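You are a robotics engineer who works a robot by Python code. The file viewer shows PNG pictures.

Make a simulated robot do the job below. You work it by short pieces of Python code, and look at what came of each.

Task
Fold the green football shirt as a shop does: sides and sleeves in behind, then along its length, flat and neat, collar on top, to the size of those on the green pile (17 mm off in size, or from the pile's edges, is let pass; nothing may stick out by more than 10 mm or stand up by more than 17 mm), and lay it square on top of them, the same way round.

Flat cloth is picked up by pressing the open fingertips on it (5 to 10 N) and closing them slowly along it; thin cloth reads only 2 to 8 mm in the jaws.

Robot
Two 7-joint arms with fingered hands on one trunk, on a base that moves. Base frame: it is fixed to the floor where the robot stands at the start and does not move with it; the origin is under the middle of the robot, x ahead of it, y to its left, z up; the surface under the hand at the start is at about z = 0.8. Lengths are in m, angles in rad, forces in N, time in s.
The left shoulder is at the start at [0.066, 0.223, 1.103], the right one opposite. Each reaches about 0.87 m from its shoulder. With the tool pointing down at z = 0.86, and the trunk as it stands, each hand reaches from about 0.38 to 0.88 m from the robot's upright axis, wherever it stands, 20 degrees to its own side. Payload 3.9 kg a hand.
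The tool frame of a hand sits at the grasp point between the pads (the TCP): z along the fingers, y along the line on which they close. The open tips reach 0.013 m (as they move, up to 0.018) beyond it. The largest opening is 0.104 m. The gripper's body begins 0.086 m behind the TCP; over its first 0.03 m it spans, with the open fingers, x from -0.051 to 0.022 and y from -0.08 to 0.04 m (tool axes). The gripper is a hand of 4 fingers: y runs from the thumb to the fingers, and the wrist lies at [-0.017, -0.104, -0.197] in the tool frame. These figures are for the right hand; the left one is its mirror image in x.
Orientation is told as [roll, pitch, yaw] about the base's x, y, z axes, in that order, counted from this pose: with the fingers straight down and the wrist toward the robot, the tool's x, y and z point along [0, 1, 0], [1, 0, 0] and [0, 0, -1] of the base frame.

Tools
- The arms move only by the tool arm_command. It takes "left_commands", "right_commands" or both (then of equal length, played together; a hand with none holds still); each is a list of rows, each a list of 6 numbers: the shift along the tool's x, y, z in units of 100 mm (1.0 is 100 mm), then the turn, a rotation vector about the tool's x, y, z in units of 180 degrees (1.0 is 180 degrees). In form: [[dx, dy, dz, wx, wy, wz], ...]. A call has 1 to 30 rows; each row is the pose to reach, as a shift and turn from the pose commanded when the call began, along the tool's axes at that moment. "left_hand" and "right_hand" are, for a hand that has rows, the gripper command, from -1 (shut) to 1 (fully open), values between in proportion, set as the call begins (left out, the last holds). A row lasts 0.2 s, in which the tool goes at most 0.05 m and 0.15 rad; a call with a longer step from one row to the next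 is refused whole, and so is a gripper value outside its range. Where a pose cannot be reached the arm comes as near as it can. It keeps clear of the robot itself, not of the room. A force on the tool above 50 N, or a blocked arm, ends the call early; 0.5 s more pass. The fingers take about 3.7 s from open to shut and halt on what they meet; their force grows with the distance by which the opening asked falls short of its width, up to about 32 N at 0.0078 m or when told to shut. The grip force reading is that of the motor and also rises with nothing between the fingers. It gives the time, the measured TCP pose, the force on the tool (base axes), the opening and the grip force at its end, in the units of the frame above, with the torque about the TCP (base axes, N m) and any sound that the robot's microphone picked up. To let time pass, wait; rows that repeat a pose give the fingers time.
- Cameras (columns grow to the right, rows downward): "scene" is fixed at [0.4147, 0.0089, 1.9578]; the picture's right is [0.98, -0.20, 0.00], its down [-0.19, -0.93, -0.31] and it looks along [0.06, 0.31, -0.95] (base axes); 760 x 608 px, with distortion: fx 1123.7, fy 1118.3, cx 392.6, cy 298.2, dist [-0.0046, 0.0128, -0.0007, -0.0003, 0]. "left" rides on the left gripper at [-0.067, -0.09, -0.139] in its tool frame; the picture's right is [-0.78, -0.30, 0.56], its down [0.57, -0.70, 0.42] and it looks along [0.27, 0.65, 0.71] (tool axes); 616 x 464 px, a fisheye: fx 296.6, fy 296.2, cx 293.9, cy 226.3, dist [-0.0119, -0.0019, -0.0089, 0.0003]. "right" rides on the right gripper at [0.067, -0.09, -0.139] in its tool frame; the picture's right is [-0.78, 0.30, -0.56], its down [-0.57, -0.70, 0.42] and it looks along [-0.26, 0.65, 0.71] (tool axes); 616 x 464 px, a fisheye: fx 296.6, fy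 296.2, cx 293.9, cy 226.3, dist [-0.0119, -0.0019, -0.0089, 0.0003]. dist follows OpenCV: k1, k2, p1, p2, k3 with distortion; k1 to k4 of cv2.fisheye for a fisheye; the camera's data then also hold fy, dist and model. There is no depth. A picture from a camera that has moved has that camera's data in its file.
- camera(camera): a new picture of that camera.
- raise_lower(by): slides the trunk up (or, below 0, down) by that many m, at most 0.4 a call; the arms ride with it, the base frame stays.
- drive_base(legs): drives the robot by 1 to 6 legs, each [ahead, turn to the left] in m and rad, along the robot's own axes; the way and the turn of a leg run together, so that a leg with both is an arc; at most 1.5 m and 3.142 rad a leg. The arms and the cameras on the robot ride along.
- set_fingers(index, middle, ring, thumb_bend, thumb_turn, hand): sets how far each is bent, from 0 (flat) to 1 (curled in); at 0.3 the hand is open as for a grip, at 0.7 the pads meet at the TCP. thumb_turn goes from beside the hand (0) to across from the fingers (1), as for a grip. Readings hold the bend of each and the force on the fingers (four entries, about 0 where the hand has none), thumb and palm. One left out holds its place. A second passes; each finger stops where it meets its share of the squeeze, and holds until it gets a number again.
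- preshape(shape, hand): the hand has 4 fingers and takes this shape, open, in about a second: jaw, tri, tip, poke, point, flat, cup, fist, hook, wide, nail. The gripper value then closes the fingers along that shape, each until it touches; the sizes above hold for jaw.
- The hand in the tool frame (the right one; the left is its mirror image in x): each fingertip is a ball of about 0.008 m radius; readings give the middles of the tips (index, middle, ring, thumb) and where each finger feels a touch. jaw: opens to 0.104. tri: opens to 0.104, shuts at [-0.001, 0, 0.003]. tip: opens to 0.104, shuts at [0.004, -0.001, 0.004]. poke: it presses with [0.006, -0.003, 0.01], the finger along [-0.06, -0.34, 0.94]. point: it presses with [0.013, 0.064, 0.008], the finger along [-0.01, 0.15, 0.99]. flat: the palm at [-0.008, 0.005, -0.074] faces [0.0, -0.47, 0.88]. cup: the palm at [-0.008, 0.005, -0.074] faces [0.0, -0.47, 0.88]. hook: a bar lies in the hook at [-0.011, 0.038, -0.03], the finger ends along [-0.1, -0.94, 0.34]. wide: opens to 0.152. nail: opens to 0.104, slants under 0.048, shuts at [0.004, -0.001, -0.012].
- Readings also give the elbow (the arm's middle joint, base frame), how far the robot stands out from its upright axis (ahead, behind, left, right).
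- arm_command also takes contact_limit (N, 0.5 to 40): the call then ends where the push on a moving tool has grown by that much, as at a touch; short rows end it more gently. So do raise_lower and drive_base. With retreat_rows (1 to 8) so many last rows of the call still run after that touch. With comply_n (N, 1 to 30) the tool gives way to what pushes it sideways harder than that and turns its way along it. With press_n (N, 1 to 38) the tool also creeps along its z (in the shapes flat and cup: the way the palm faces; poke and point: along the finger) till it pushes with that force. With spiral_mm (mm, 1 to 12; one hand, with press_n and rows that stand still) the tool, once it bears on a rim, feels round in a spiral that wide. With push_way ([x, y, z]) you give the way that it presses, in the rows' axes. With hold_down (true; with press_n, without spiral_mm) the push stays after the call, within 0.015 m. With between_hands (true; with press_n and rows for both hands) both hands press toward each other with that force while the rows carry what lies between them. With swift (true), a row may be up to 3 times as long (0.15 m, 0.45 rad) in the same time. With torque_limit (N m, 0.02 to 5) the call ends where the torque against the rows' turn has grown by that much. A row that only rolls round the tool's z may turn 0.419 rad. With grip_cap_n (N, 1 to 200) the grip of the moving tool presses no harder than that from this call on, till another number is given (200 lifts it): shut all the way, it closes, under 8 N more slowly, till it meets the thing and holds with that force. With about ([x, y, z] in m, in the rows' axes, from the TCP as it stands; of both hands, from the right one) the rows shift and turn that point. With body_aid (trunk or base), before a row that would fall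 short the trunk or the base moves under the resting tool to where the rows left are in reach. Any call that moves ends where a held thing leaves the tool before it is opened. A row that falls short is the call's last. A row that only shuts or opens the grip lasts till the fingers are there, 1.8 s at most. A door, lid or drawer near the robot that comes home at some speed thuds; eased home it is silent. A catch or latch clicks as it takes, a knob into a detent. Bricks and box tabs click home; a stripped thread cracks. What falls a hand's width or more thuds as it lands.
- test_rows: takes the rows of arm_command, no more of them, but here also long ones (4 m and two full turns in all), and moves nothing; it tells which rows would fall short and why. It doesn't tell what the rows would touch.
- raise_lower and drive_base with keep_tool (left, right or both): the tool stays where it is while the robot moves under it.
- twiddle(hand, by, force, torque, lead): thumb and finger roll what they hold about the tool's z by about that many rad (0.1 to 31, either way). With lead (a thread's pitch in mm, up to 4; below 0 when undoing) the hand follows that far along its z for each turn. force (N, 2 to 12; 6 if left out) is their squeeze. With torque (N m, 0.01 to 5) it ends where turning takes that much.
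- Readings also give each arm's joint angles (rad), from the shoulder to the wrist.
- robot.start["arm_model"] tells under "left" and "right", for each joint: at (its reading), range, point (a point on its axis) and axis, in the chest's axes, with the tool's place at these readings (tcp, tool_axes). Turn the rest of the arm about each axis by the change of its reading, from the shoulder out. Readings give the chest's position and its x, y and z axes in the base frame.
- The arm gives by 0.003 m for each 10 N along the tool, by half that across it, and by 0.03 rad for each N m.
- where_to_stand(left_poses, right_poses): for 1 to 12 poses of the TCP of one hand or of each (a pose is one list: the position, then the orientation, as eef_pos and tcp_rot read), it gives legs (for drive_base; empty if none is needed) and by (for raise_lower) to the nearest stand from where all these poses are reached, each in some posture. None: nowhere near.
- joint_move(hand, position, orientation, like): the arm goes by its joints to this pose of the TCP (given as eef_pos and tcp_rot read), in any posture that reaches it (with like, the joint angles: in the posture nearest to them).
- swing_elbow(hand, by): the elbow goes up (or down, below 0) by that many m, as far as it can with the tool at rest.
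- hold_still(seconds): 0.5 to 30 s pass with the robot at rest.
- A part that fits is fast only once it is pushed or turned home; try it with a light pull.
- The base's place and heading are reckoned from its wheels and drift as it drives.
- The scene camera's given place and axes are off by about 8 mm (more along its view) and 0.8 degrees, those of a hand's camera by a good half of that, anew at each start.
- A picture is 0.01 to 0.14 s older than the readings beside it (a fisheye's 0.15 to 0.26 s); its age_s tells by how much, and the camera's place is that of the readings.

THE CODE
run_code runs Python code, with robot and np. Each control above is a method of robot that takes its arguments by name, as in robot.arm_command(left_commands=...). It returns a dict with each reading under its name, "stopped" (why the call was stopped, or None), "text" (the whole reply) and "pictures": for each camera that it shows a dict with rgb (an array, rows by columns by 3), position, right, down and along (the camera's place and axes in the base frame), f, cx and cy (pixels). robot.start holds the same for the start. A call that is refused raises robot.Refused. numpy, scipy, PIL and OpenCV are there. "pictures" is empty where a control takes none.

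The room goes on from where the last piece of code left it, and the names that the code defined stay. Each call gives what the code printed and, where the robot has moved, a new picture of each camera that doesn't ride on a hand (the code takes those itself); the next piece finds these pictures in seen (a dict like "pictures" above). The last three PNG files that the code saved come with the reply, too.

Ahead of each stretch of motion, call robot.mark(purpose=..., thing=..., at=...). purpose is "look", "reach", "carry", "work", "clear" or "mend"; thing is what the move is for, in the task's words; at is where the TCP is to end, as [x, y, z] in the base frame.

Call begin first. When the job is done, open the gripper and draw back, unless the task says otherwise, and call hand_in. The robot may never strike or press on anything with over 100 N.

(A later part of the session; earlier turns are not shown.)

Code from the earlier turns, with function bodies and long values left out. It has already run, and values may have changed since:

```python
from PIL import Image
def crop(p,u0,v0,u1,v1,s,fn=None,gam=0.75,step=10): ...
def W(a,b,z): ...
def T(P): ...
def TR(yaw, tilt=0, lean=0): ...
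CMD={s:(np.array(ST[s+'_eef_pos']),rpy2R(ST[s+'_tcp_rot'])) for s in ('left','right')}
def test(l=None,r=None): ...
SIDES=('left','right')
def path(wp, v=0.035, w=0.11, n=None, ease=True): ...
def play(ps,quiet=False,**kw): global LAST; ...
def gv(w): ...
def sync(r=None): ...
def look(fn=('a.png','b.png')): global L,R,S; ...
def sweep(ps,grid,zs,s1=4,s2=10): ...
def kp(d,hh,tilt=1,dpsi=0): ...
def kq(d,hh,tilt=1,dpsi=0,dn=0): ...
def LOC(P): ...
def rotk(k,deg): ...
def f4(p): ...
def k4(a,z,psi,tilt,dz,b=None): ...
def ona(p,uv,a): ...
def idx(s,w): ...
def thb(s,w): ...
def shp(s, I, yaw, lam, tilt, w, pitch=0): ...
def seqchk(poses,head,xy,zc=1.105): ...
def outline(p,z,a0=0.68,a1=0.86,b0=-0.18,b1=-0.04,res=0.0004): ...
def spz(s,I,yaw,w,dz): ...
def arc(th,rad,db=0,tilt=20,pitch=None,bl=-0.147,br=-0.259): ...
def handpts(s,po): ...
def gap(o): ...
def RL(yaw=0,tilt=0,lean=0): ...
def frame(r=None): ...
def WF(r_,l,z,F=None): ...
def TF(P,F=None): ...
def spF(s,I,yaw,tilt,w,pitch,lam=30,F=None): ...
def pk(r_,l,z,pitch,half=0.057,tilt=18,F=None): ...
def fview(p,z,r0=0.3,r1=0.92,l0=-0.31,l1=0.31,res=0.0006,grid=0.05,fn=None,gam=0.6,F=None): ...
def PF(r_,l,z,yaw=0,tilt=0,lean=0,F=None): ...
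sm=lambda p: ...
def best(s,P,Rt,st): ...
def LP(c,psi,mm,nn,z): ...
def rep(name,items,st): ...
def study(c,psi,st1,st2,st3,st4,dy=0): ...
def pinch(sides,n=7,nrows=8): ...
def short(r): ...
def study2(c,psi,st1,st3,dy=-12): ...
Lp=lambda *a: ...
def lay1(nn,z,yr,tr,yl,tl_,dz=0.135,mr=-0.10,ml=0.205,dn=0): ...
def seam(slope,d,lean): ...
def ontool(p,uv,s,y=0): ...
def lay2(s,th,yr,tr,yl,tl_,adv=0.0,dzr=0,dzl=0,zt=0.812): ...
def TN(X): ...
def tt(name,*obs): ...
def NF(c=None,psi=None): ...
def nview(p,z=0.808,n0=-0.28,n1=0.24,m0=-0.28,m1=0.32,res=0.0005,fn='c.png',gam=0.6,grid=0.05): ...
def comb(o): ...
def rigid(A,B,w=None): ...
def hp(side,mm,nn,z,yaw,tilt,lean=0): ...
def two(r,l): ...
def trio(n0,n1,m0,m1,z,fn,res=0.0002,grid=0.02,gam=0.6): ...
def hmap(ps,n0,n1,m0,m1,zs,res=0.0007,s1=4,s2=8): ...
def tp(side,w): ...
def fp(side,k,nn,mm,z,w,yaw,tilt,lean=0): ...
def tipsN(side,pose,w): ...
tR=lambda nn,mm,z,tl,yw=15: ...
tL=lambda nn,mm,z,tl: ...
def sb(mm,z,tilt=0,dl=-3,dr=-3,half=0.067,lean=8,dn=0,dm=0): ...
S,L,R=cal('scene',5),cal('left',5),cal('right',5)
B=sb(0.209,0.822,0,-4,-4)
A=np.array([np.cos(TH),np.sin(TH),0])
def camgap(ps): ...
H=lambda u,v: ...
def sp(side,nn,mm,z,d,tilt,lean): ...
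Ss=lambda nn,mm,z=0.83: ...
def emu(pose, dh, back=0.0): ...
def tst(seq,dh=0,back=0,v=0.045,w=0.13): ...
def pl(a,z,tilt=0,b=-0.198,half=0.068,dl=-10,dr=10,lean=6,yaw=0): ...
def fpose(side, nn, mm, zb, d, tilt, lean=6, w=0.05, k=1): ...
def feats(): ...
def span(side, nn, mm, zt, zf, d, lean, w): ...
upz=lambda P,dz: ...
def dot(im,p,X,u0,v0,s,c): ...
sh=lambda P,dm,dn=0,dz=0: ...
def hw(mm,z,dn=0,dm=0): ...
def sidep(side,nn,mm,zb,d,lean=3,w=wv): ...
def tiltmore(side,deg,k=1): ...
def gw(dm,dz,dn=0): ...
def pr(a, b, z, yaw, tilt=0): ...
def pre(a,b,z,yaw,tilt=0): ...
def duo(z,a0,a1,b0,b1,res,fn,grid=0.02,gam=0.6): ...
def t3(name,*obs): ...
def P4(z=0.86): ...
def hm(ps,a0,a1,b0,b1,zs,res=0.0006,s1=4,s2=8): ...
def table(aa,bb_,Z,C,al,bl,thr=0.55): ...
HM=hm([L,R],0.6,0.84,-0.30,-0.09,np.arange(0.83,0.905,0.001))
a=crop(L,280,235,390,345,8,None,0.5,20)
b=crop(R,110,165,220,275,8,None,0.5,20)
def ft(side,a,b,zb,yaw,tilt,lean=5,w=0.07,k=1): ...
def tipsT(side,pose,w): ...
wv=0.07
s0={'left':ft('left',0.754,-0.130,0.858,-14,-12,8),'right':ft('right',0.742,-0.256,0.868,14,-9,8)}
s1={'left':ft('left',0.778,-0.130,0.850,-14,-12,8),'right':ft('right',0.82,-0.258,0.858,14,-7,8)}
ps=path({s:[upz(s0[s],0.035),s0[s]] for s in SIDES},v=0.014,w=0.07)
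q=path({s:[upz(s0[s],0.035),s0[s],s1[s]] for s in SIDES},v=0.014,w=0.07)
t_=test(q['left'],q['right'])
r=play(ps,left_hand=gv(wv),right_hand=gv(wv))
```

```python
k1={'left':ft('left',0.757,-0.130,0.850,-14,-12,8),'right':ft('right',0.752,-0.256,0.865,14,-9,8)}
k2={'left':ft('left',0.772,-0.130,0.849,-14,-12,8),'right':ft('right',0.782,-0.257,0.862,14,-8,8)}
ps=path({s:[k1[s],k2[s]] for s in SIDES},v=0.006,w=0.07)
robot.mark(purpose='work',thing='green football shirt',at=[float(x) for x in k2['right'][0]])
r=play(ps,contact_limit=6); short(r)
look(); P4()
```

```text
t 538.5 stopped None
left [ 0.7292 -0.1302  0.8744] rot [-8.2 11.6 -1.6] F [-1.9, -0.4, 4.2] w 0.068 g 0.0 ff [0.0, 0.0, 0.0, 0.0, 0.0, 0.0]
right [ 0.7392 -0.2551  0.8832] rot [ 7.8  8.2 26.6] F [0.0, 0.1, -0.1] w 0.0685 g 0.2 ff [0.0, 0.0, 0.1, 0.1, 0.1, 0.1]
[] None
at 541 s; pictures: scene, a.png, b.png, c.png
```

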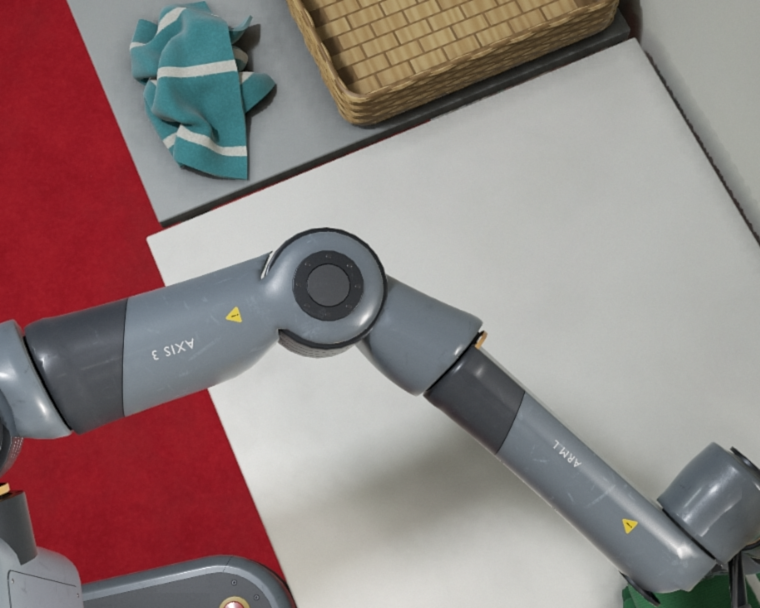

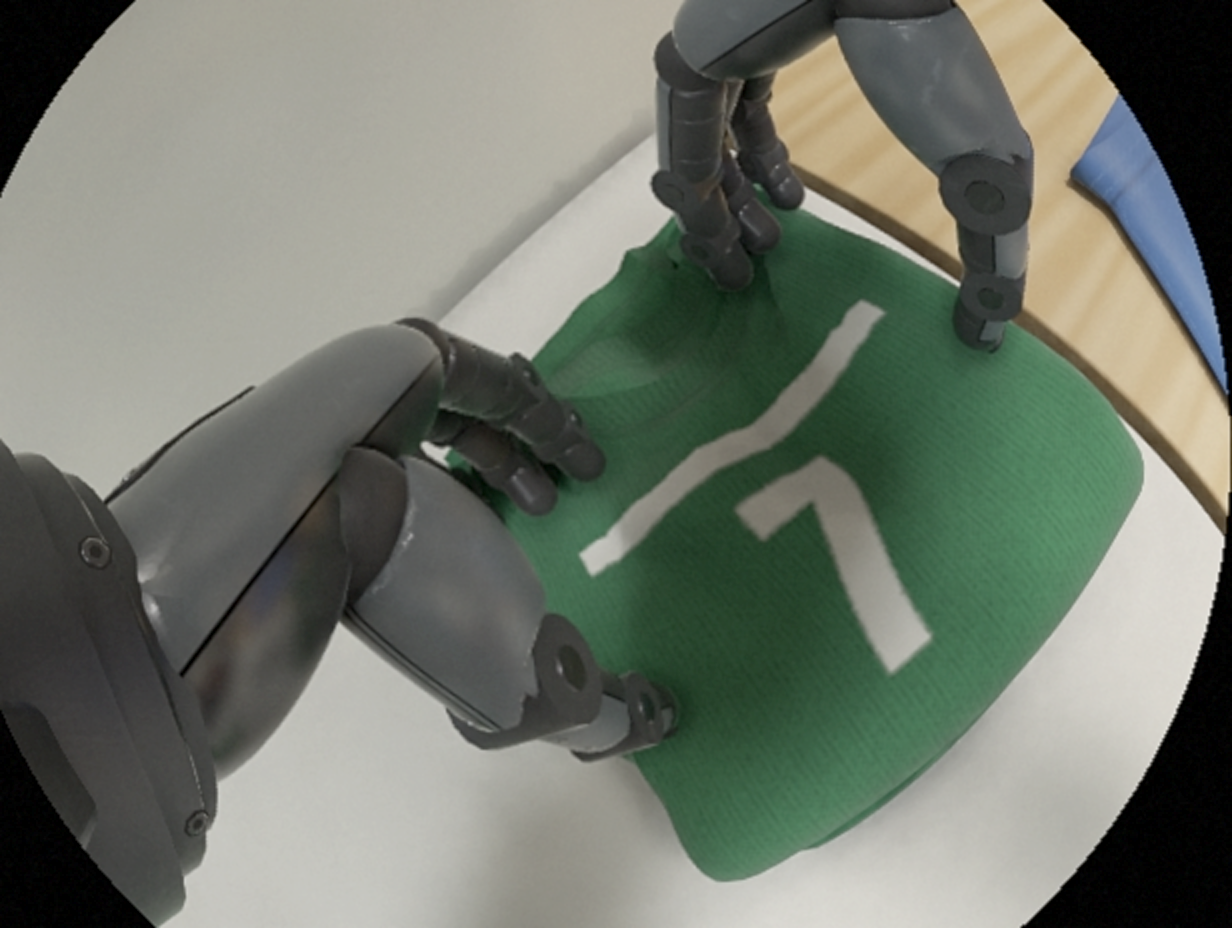

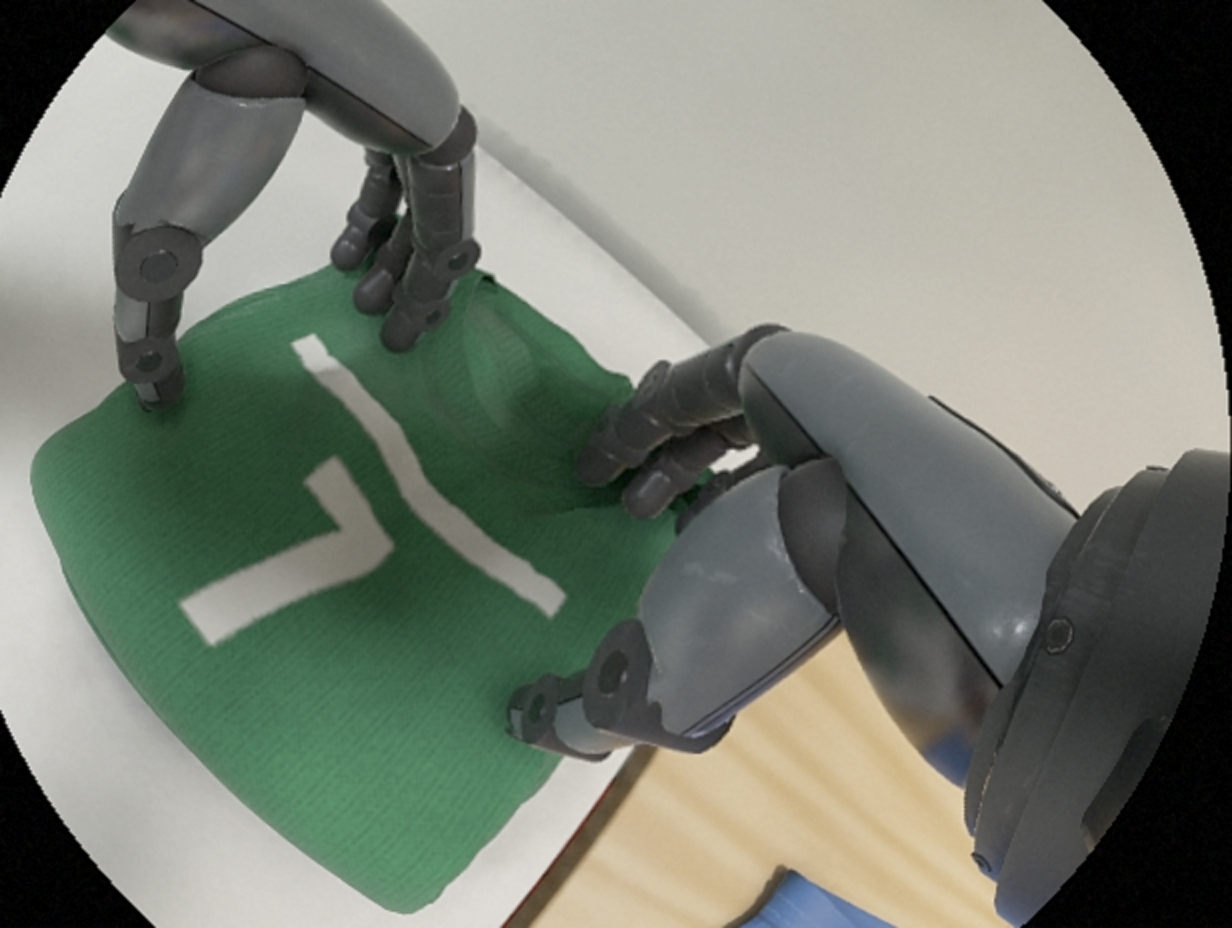

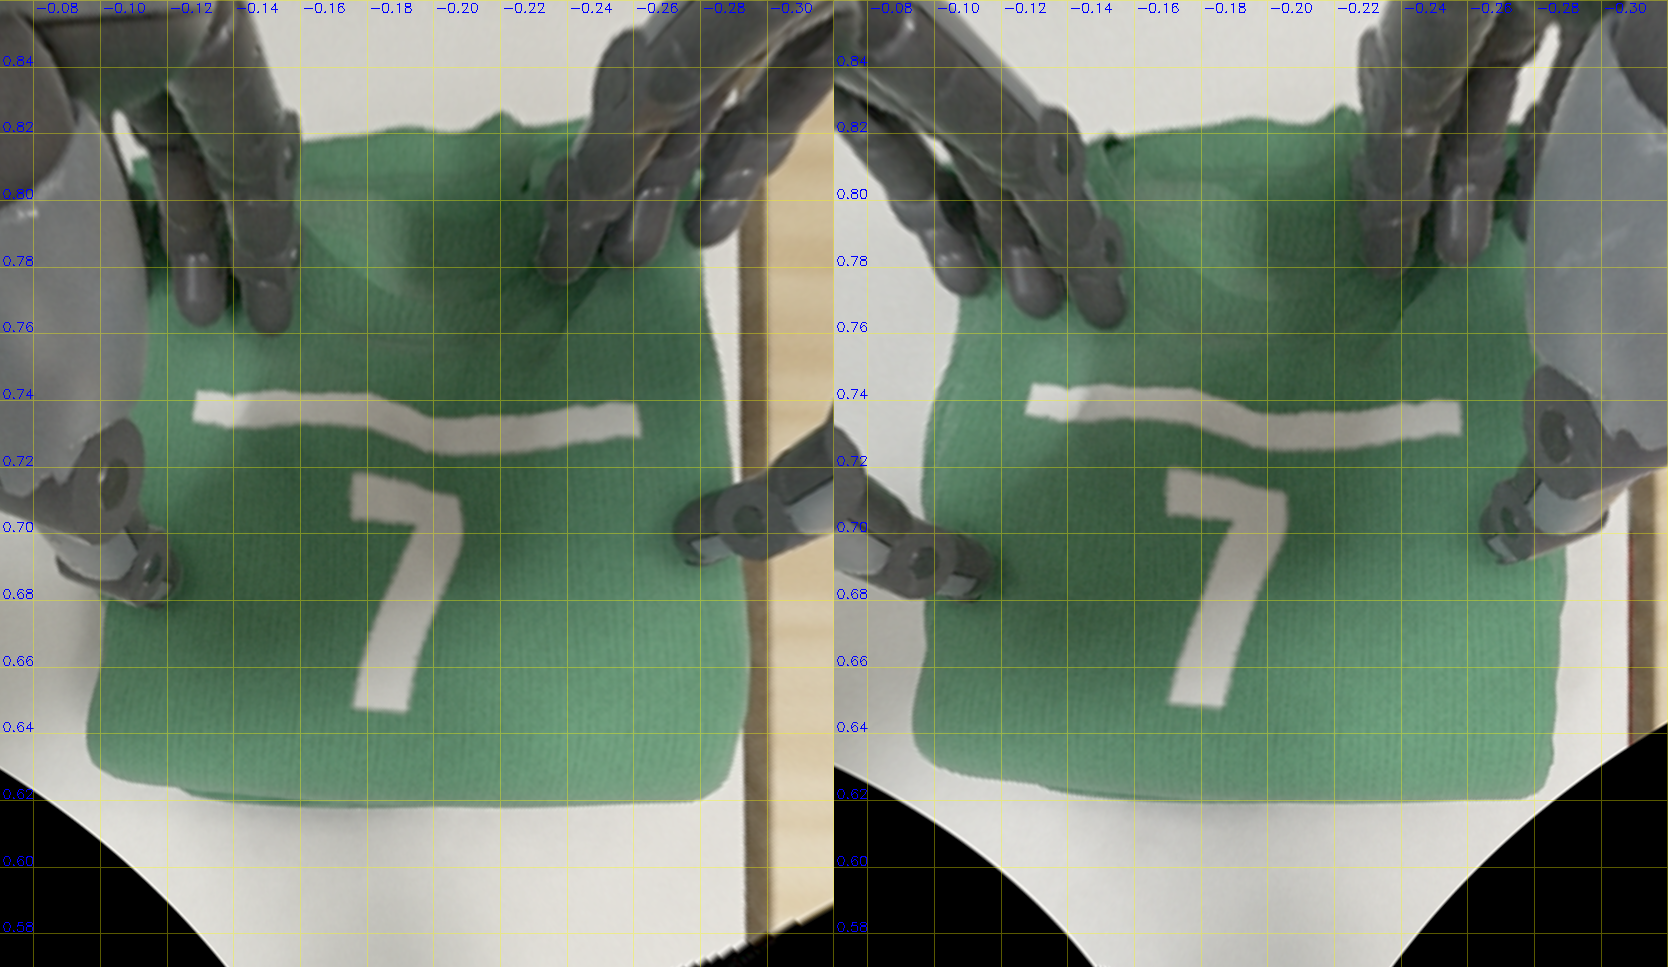

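```python
k1=ft('right',0.80,-0.259,0.858,14,-6,8); k2=ft('right',0.832,-0.263,0.855,14,-4,8)
ps=path({'right':[k1,k2]},v=0.007,w=0.07)
t_=test(None,ps['right']); print(t_.split('\n')[0][:200]); assert t_.startswith('every')
robot.mark(purpose='work',thing='green football shirt',at=[float(x) for x in k2[0]])
r=play(ps,contact_limit=6); short(r)
look(); P4()
```

```text
right hand would fall short: row 9, 10 (row 9: the arm is stretched; short by 0.005 m and 0.0 rad; the last pose is in reach with the trunk moved by -0.05 m; with body_aid the robot looks for a place 
Traceback (most recent call last):
  File "code245", line 3, in <module>
    t_=test(None,ps['right']); print(t_.split('\n')[0][:200]); assert t_.startswith('every')
                                                                      ~~~~~~~~~~~~~^^^^^^^^^
AssertionError
at 545 s; pictures: scene
```

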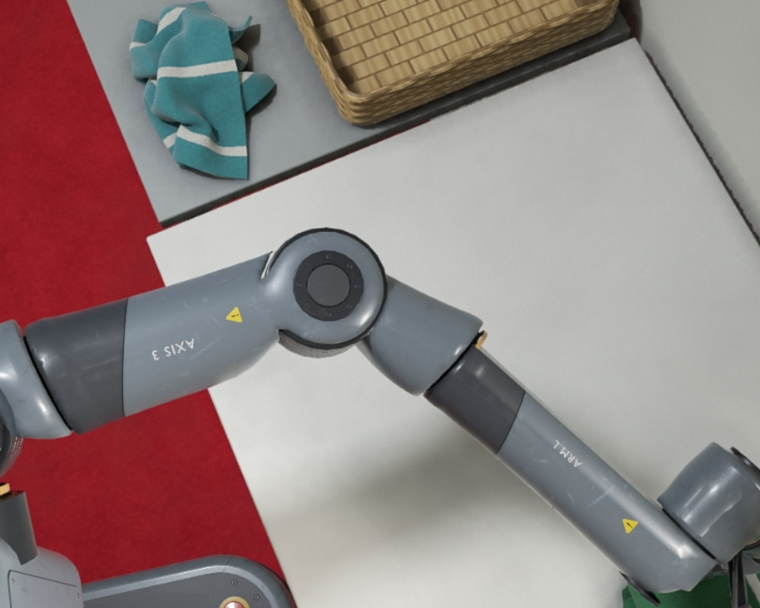

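```python
k1=ft('right',0.80,-0.259,0.858,10,-6,8); k2=ft('right',0.826,-0.263,0.855,5,-4,8)
ps=path({'right':[k1,k2]},v=0.007,w=0.07)
t_=test(None,ps['right']); g_=min(camgap({'left':[CMD['left']]*len(ps['right']),'right':ps['right']})); print(t_.split('\n')[0][:200],g_); assert t_.startswith('every') and g_>0.04
robot.mark(purpose='work',thing='green football shirt',at=[float(x) for x in k2[0]])
r=play(ps,contact_limit=6); short(r)
look(); P4()
```

```text
every row is in reach 0.062
t 551.2 stopped None
left [ 0.7295 -0.1303  0.8742] rot [-8.2 11.6 -1.6] F [-1.1, -0.5, 3.9] w 0.0678 g 0.1 ff [0.1, 0.1, 0.0, 0.1, 0.0, 0.0]
right [ 0.783  -0.2558  0.8724] rot [ 8.   4.1 17.5] F [0.0, 0.4, -0.1] w 0.0686 g 0.0 ff [0.0, 0.0, 0.0, 0.0, 0.0, 0.0]
[] None
at 551 s; pictures: scene, a.png, b.png, c.png
```

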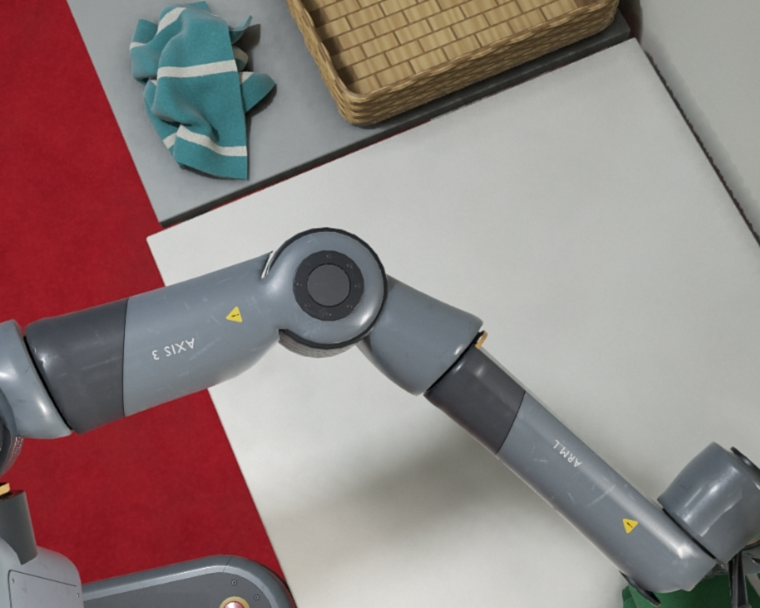

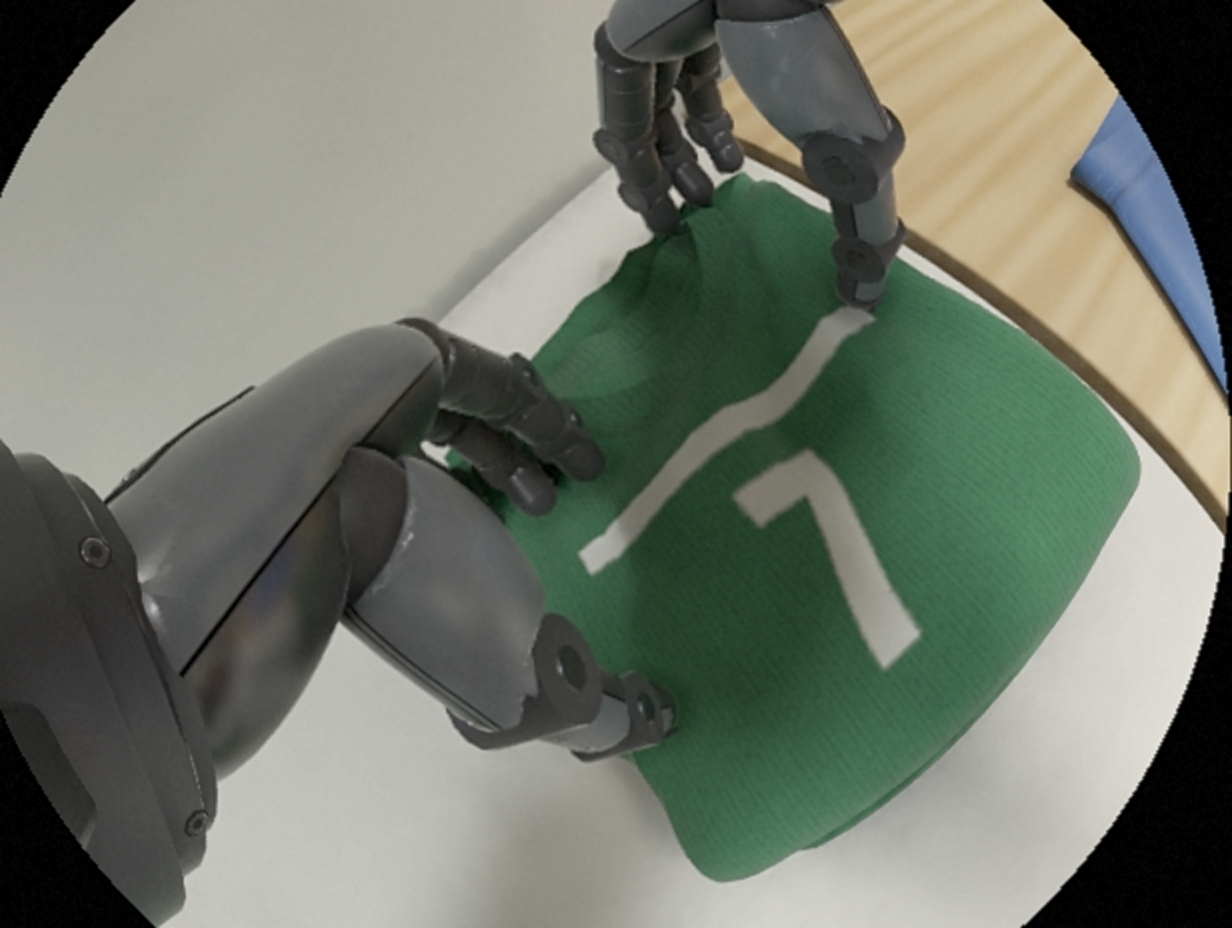

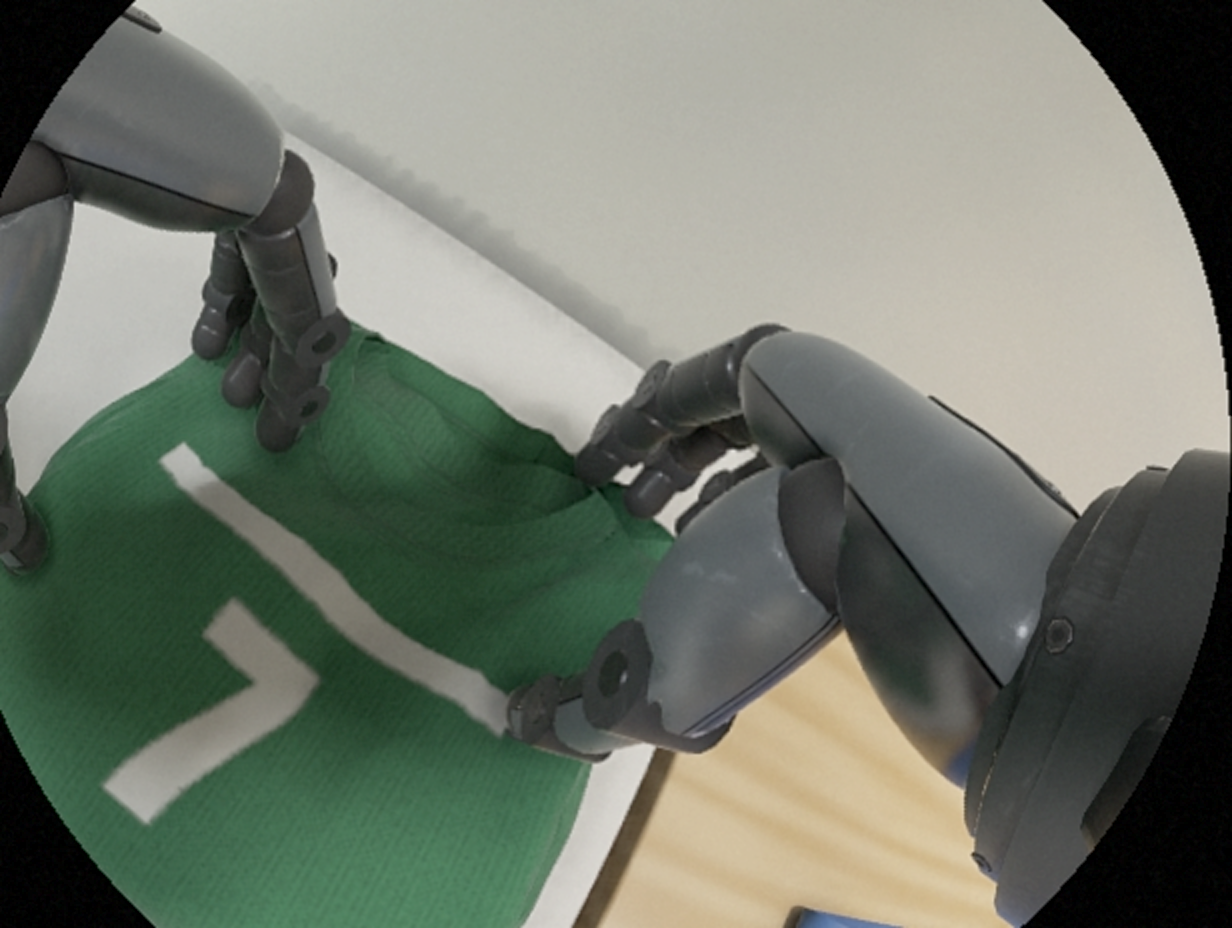

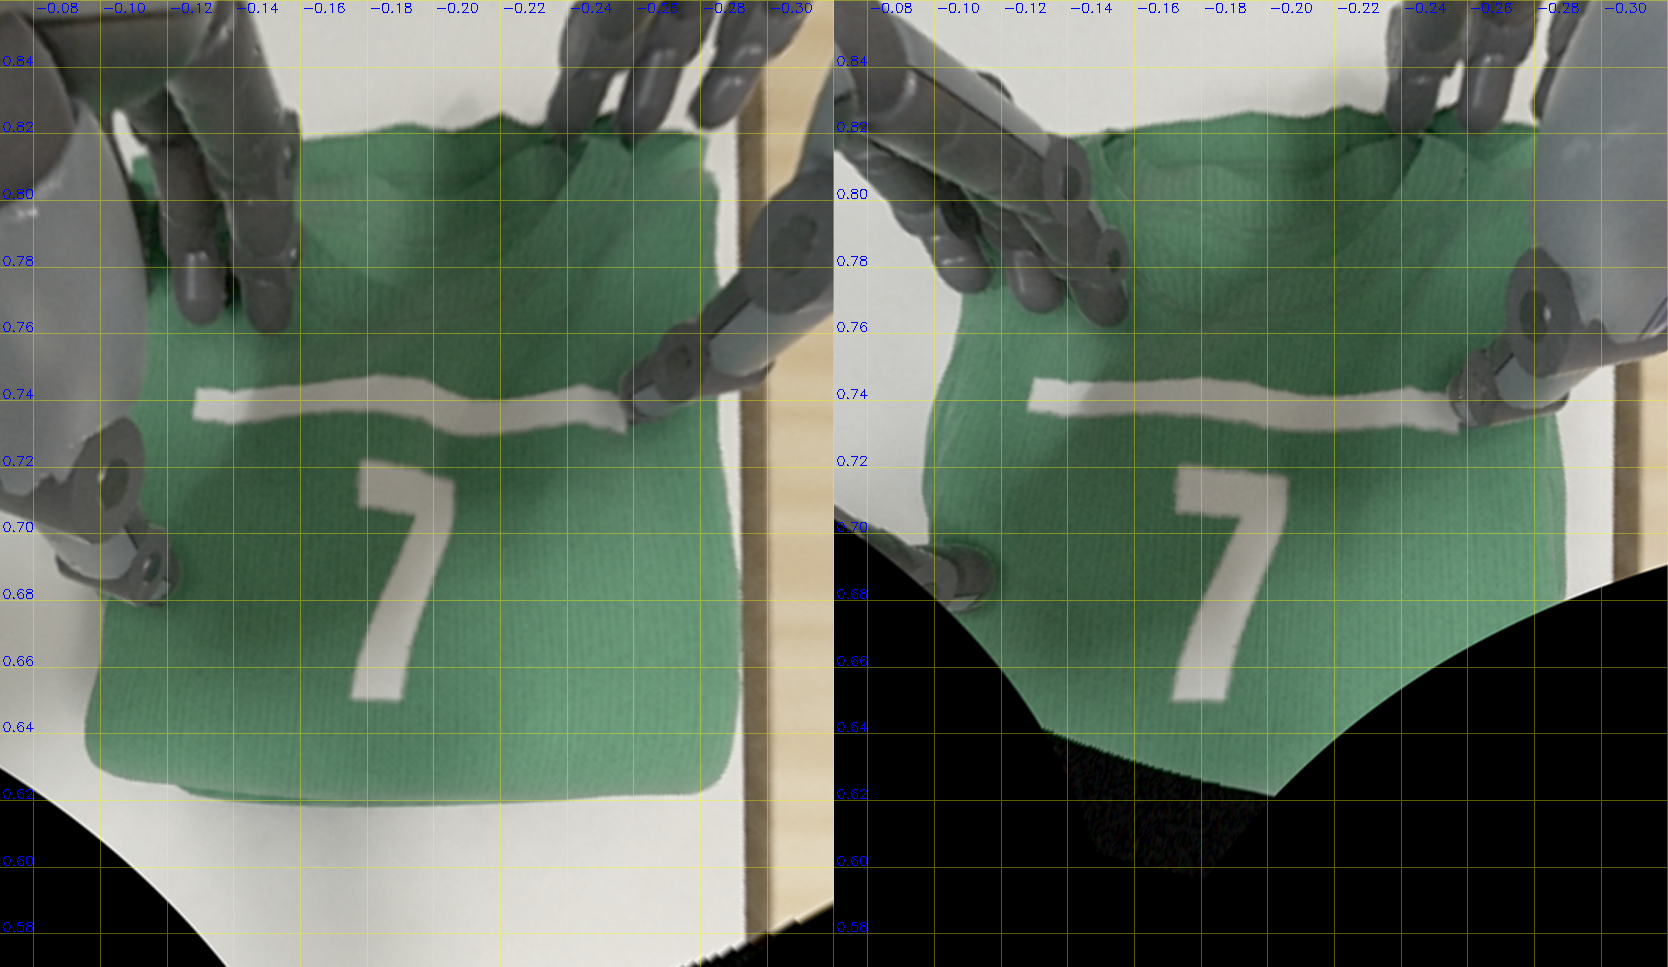

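```python
VP={'left':(W(0.685,-0.085,0.99),TR(0,0,0)),'right':(W(0.685,-0.307,0.99),TR(0,0,0))}
ps=path({s:[upz(CMD[s],0.035),VP[s]] for s in SIDES},v=0.022,w=0.08)
t_=test(ps['left'],ps['right']); print(t_.split('\n')[0][:200],min(camgap(ps))); assert t_.startswith('every')
robot.mark(purpose='look',thing='green football shirt',at=[float(x) for x in VP['right'][0]])
r=play(ps); short(r); sync()
look(); P4()
```

```text
every row is in reach 0.059
t 554.3 stopped None
left [ 0.6848 -0.0851  0.9901] rot [ 0.   0.  12.4] F [0.5, -0.2, -0.3] w 0.0678 g 0.0 ff [0.1, 0.1, 0.0, 0.1, 0.0, 0.0]
right [ 0.6852 -0.3054  0.9906] rot [ 0.1 -0.1 12.5] F [0.0, 0.2, 0.1] w 0.0686 g 0.1 ff [0.0, 0.0, 0.0, 0.1, 0.1, 0.1]
[] None
at 554 s; pictures: scene, a.png, b.png, c.png
```

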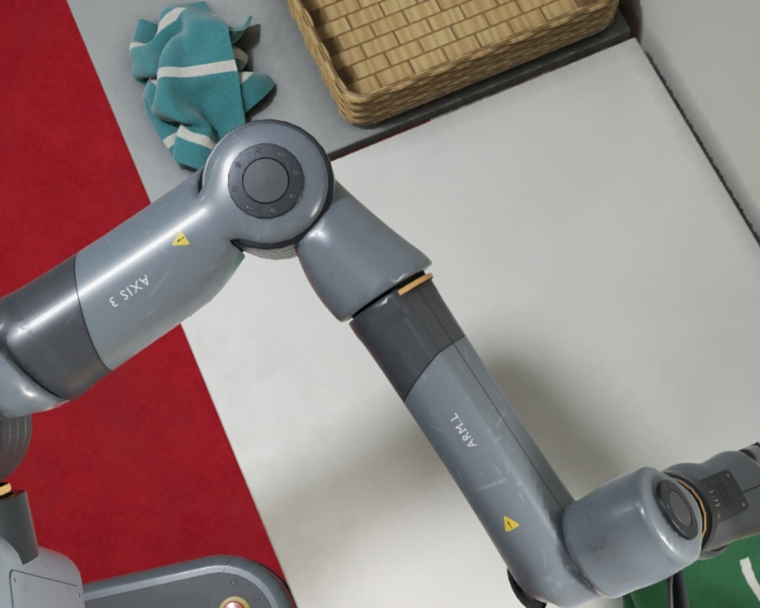

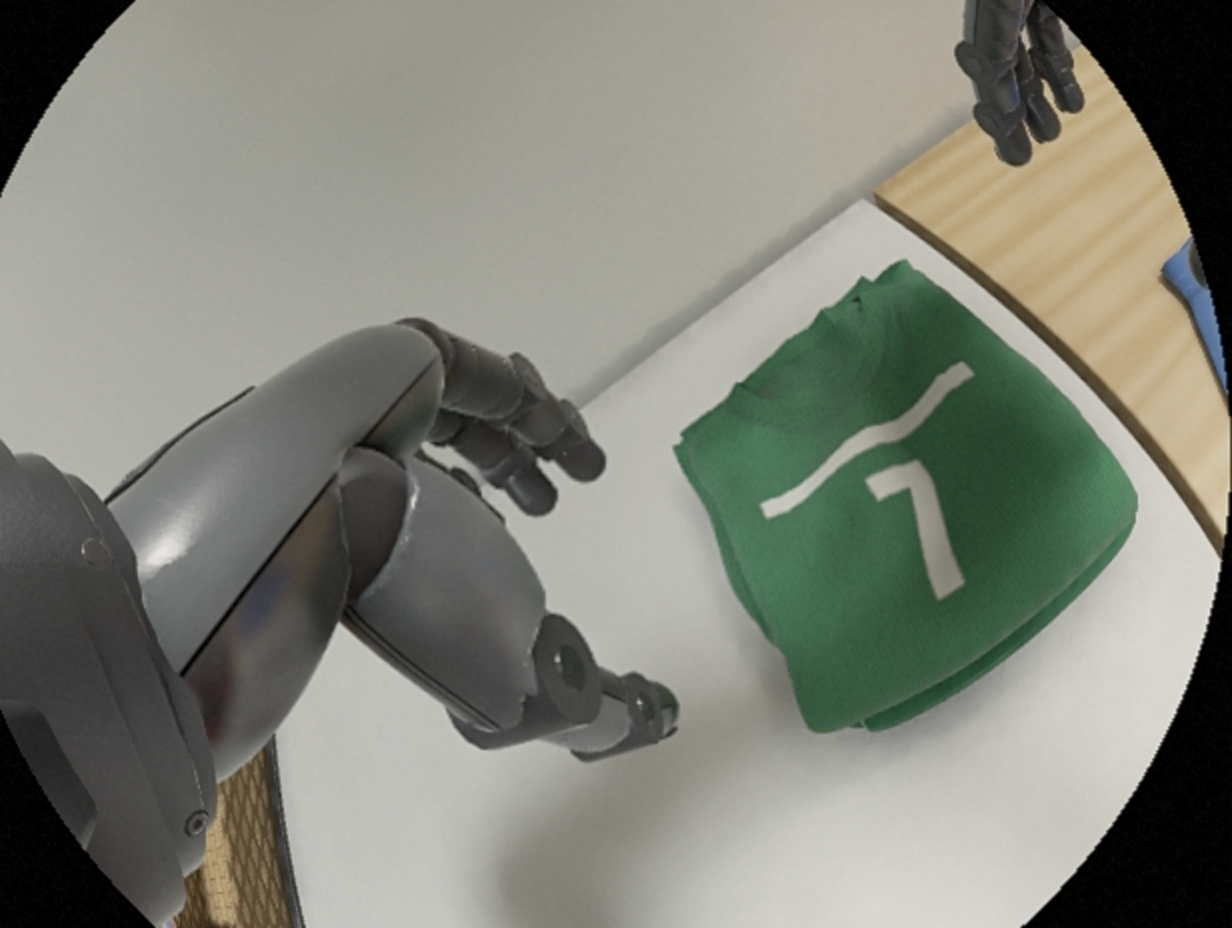

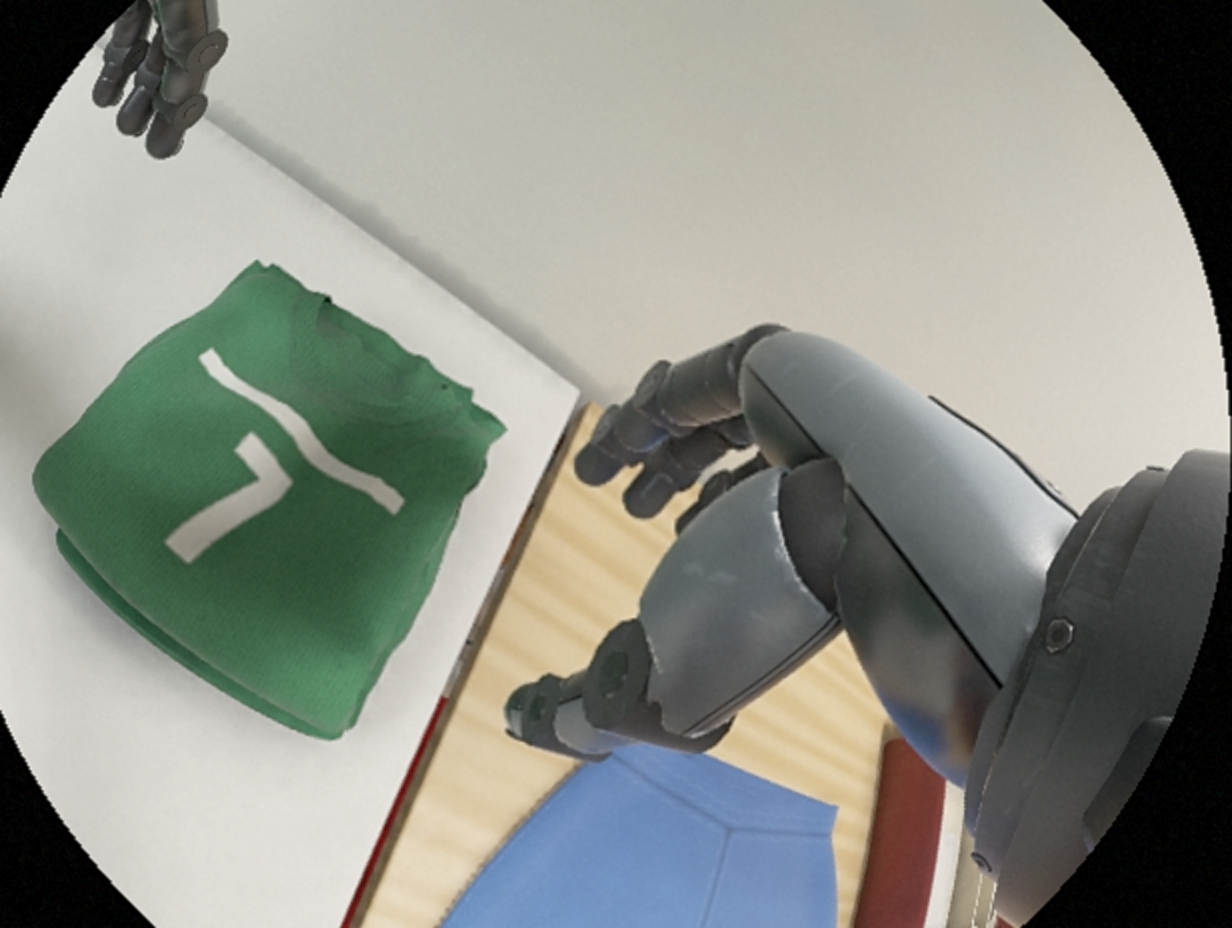

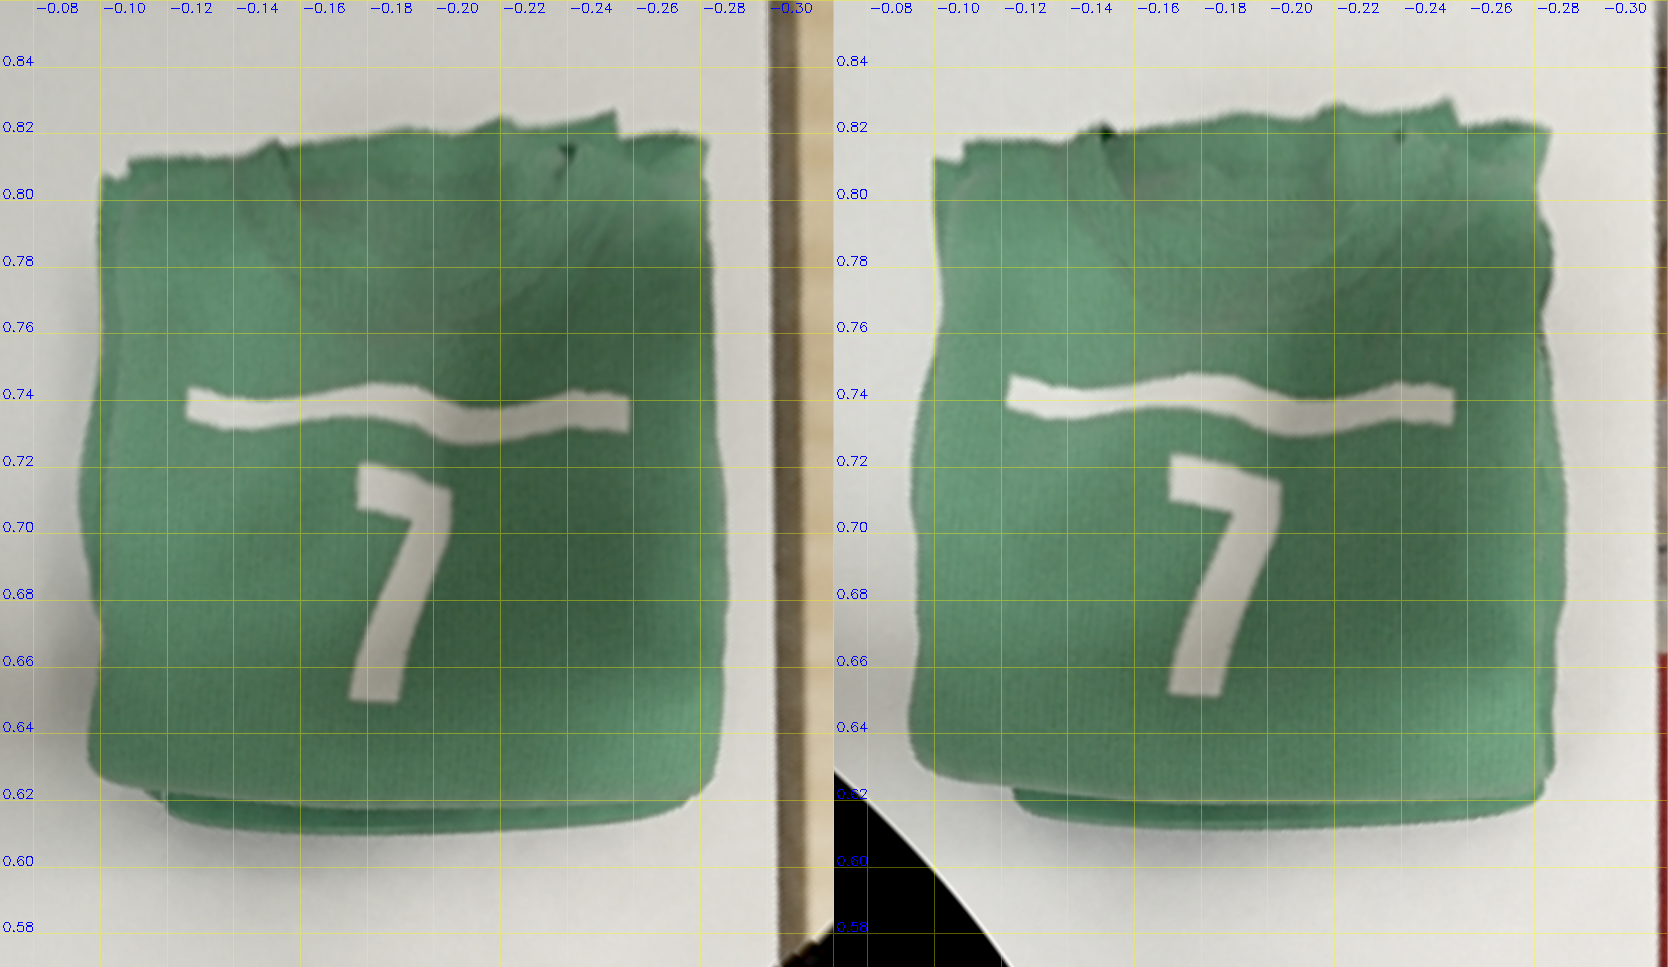

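```python
look(); P4()
```

```text
at 554 s; pictures: a.png, b.png, c.png
```

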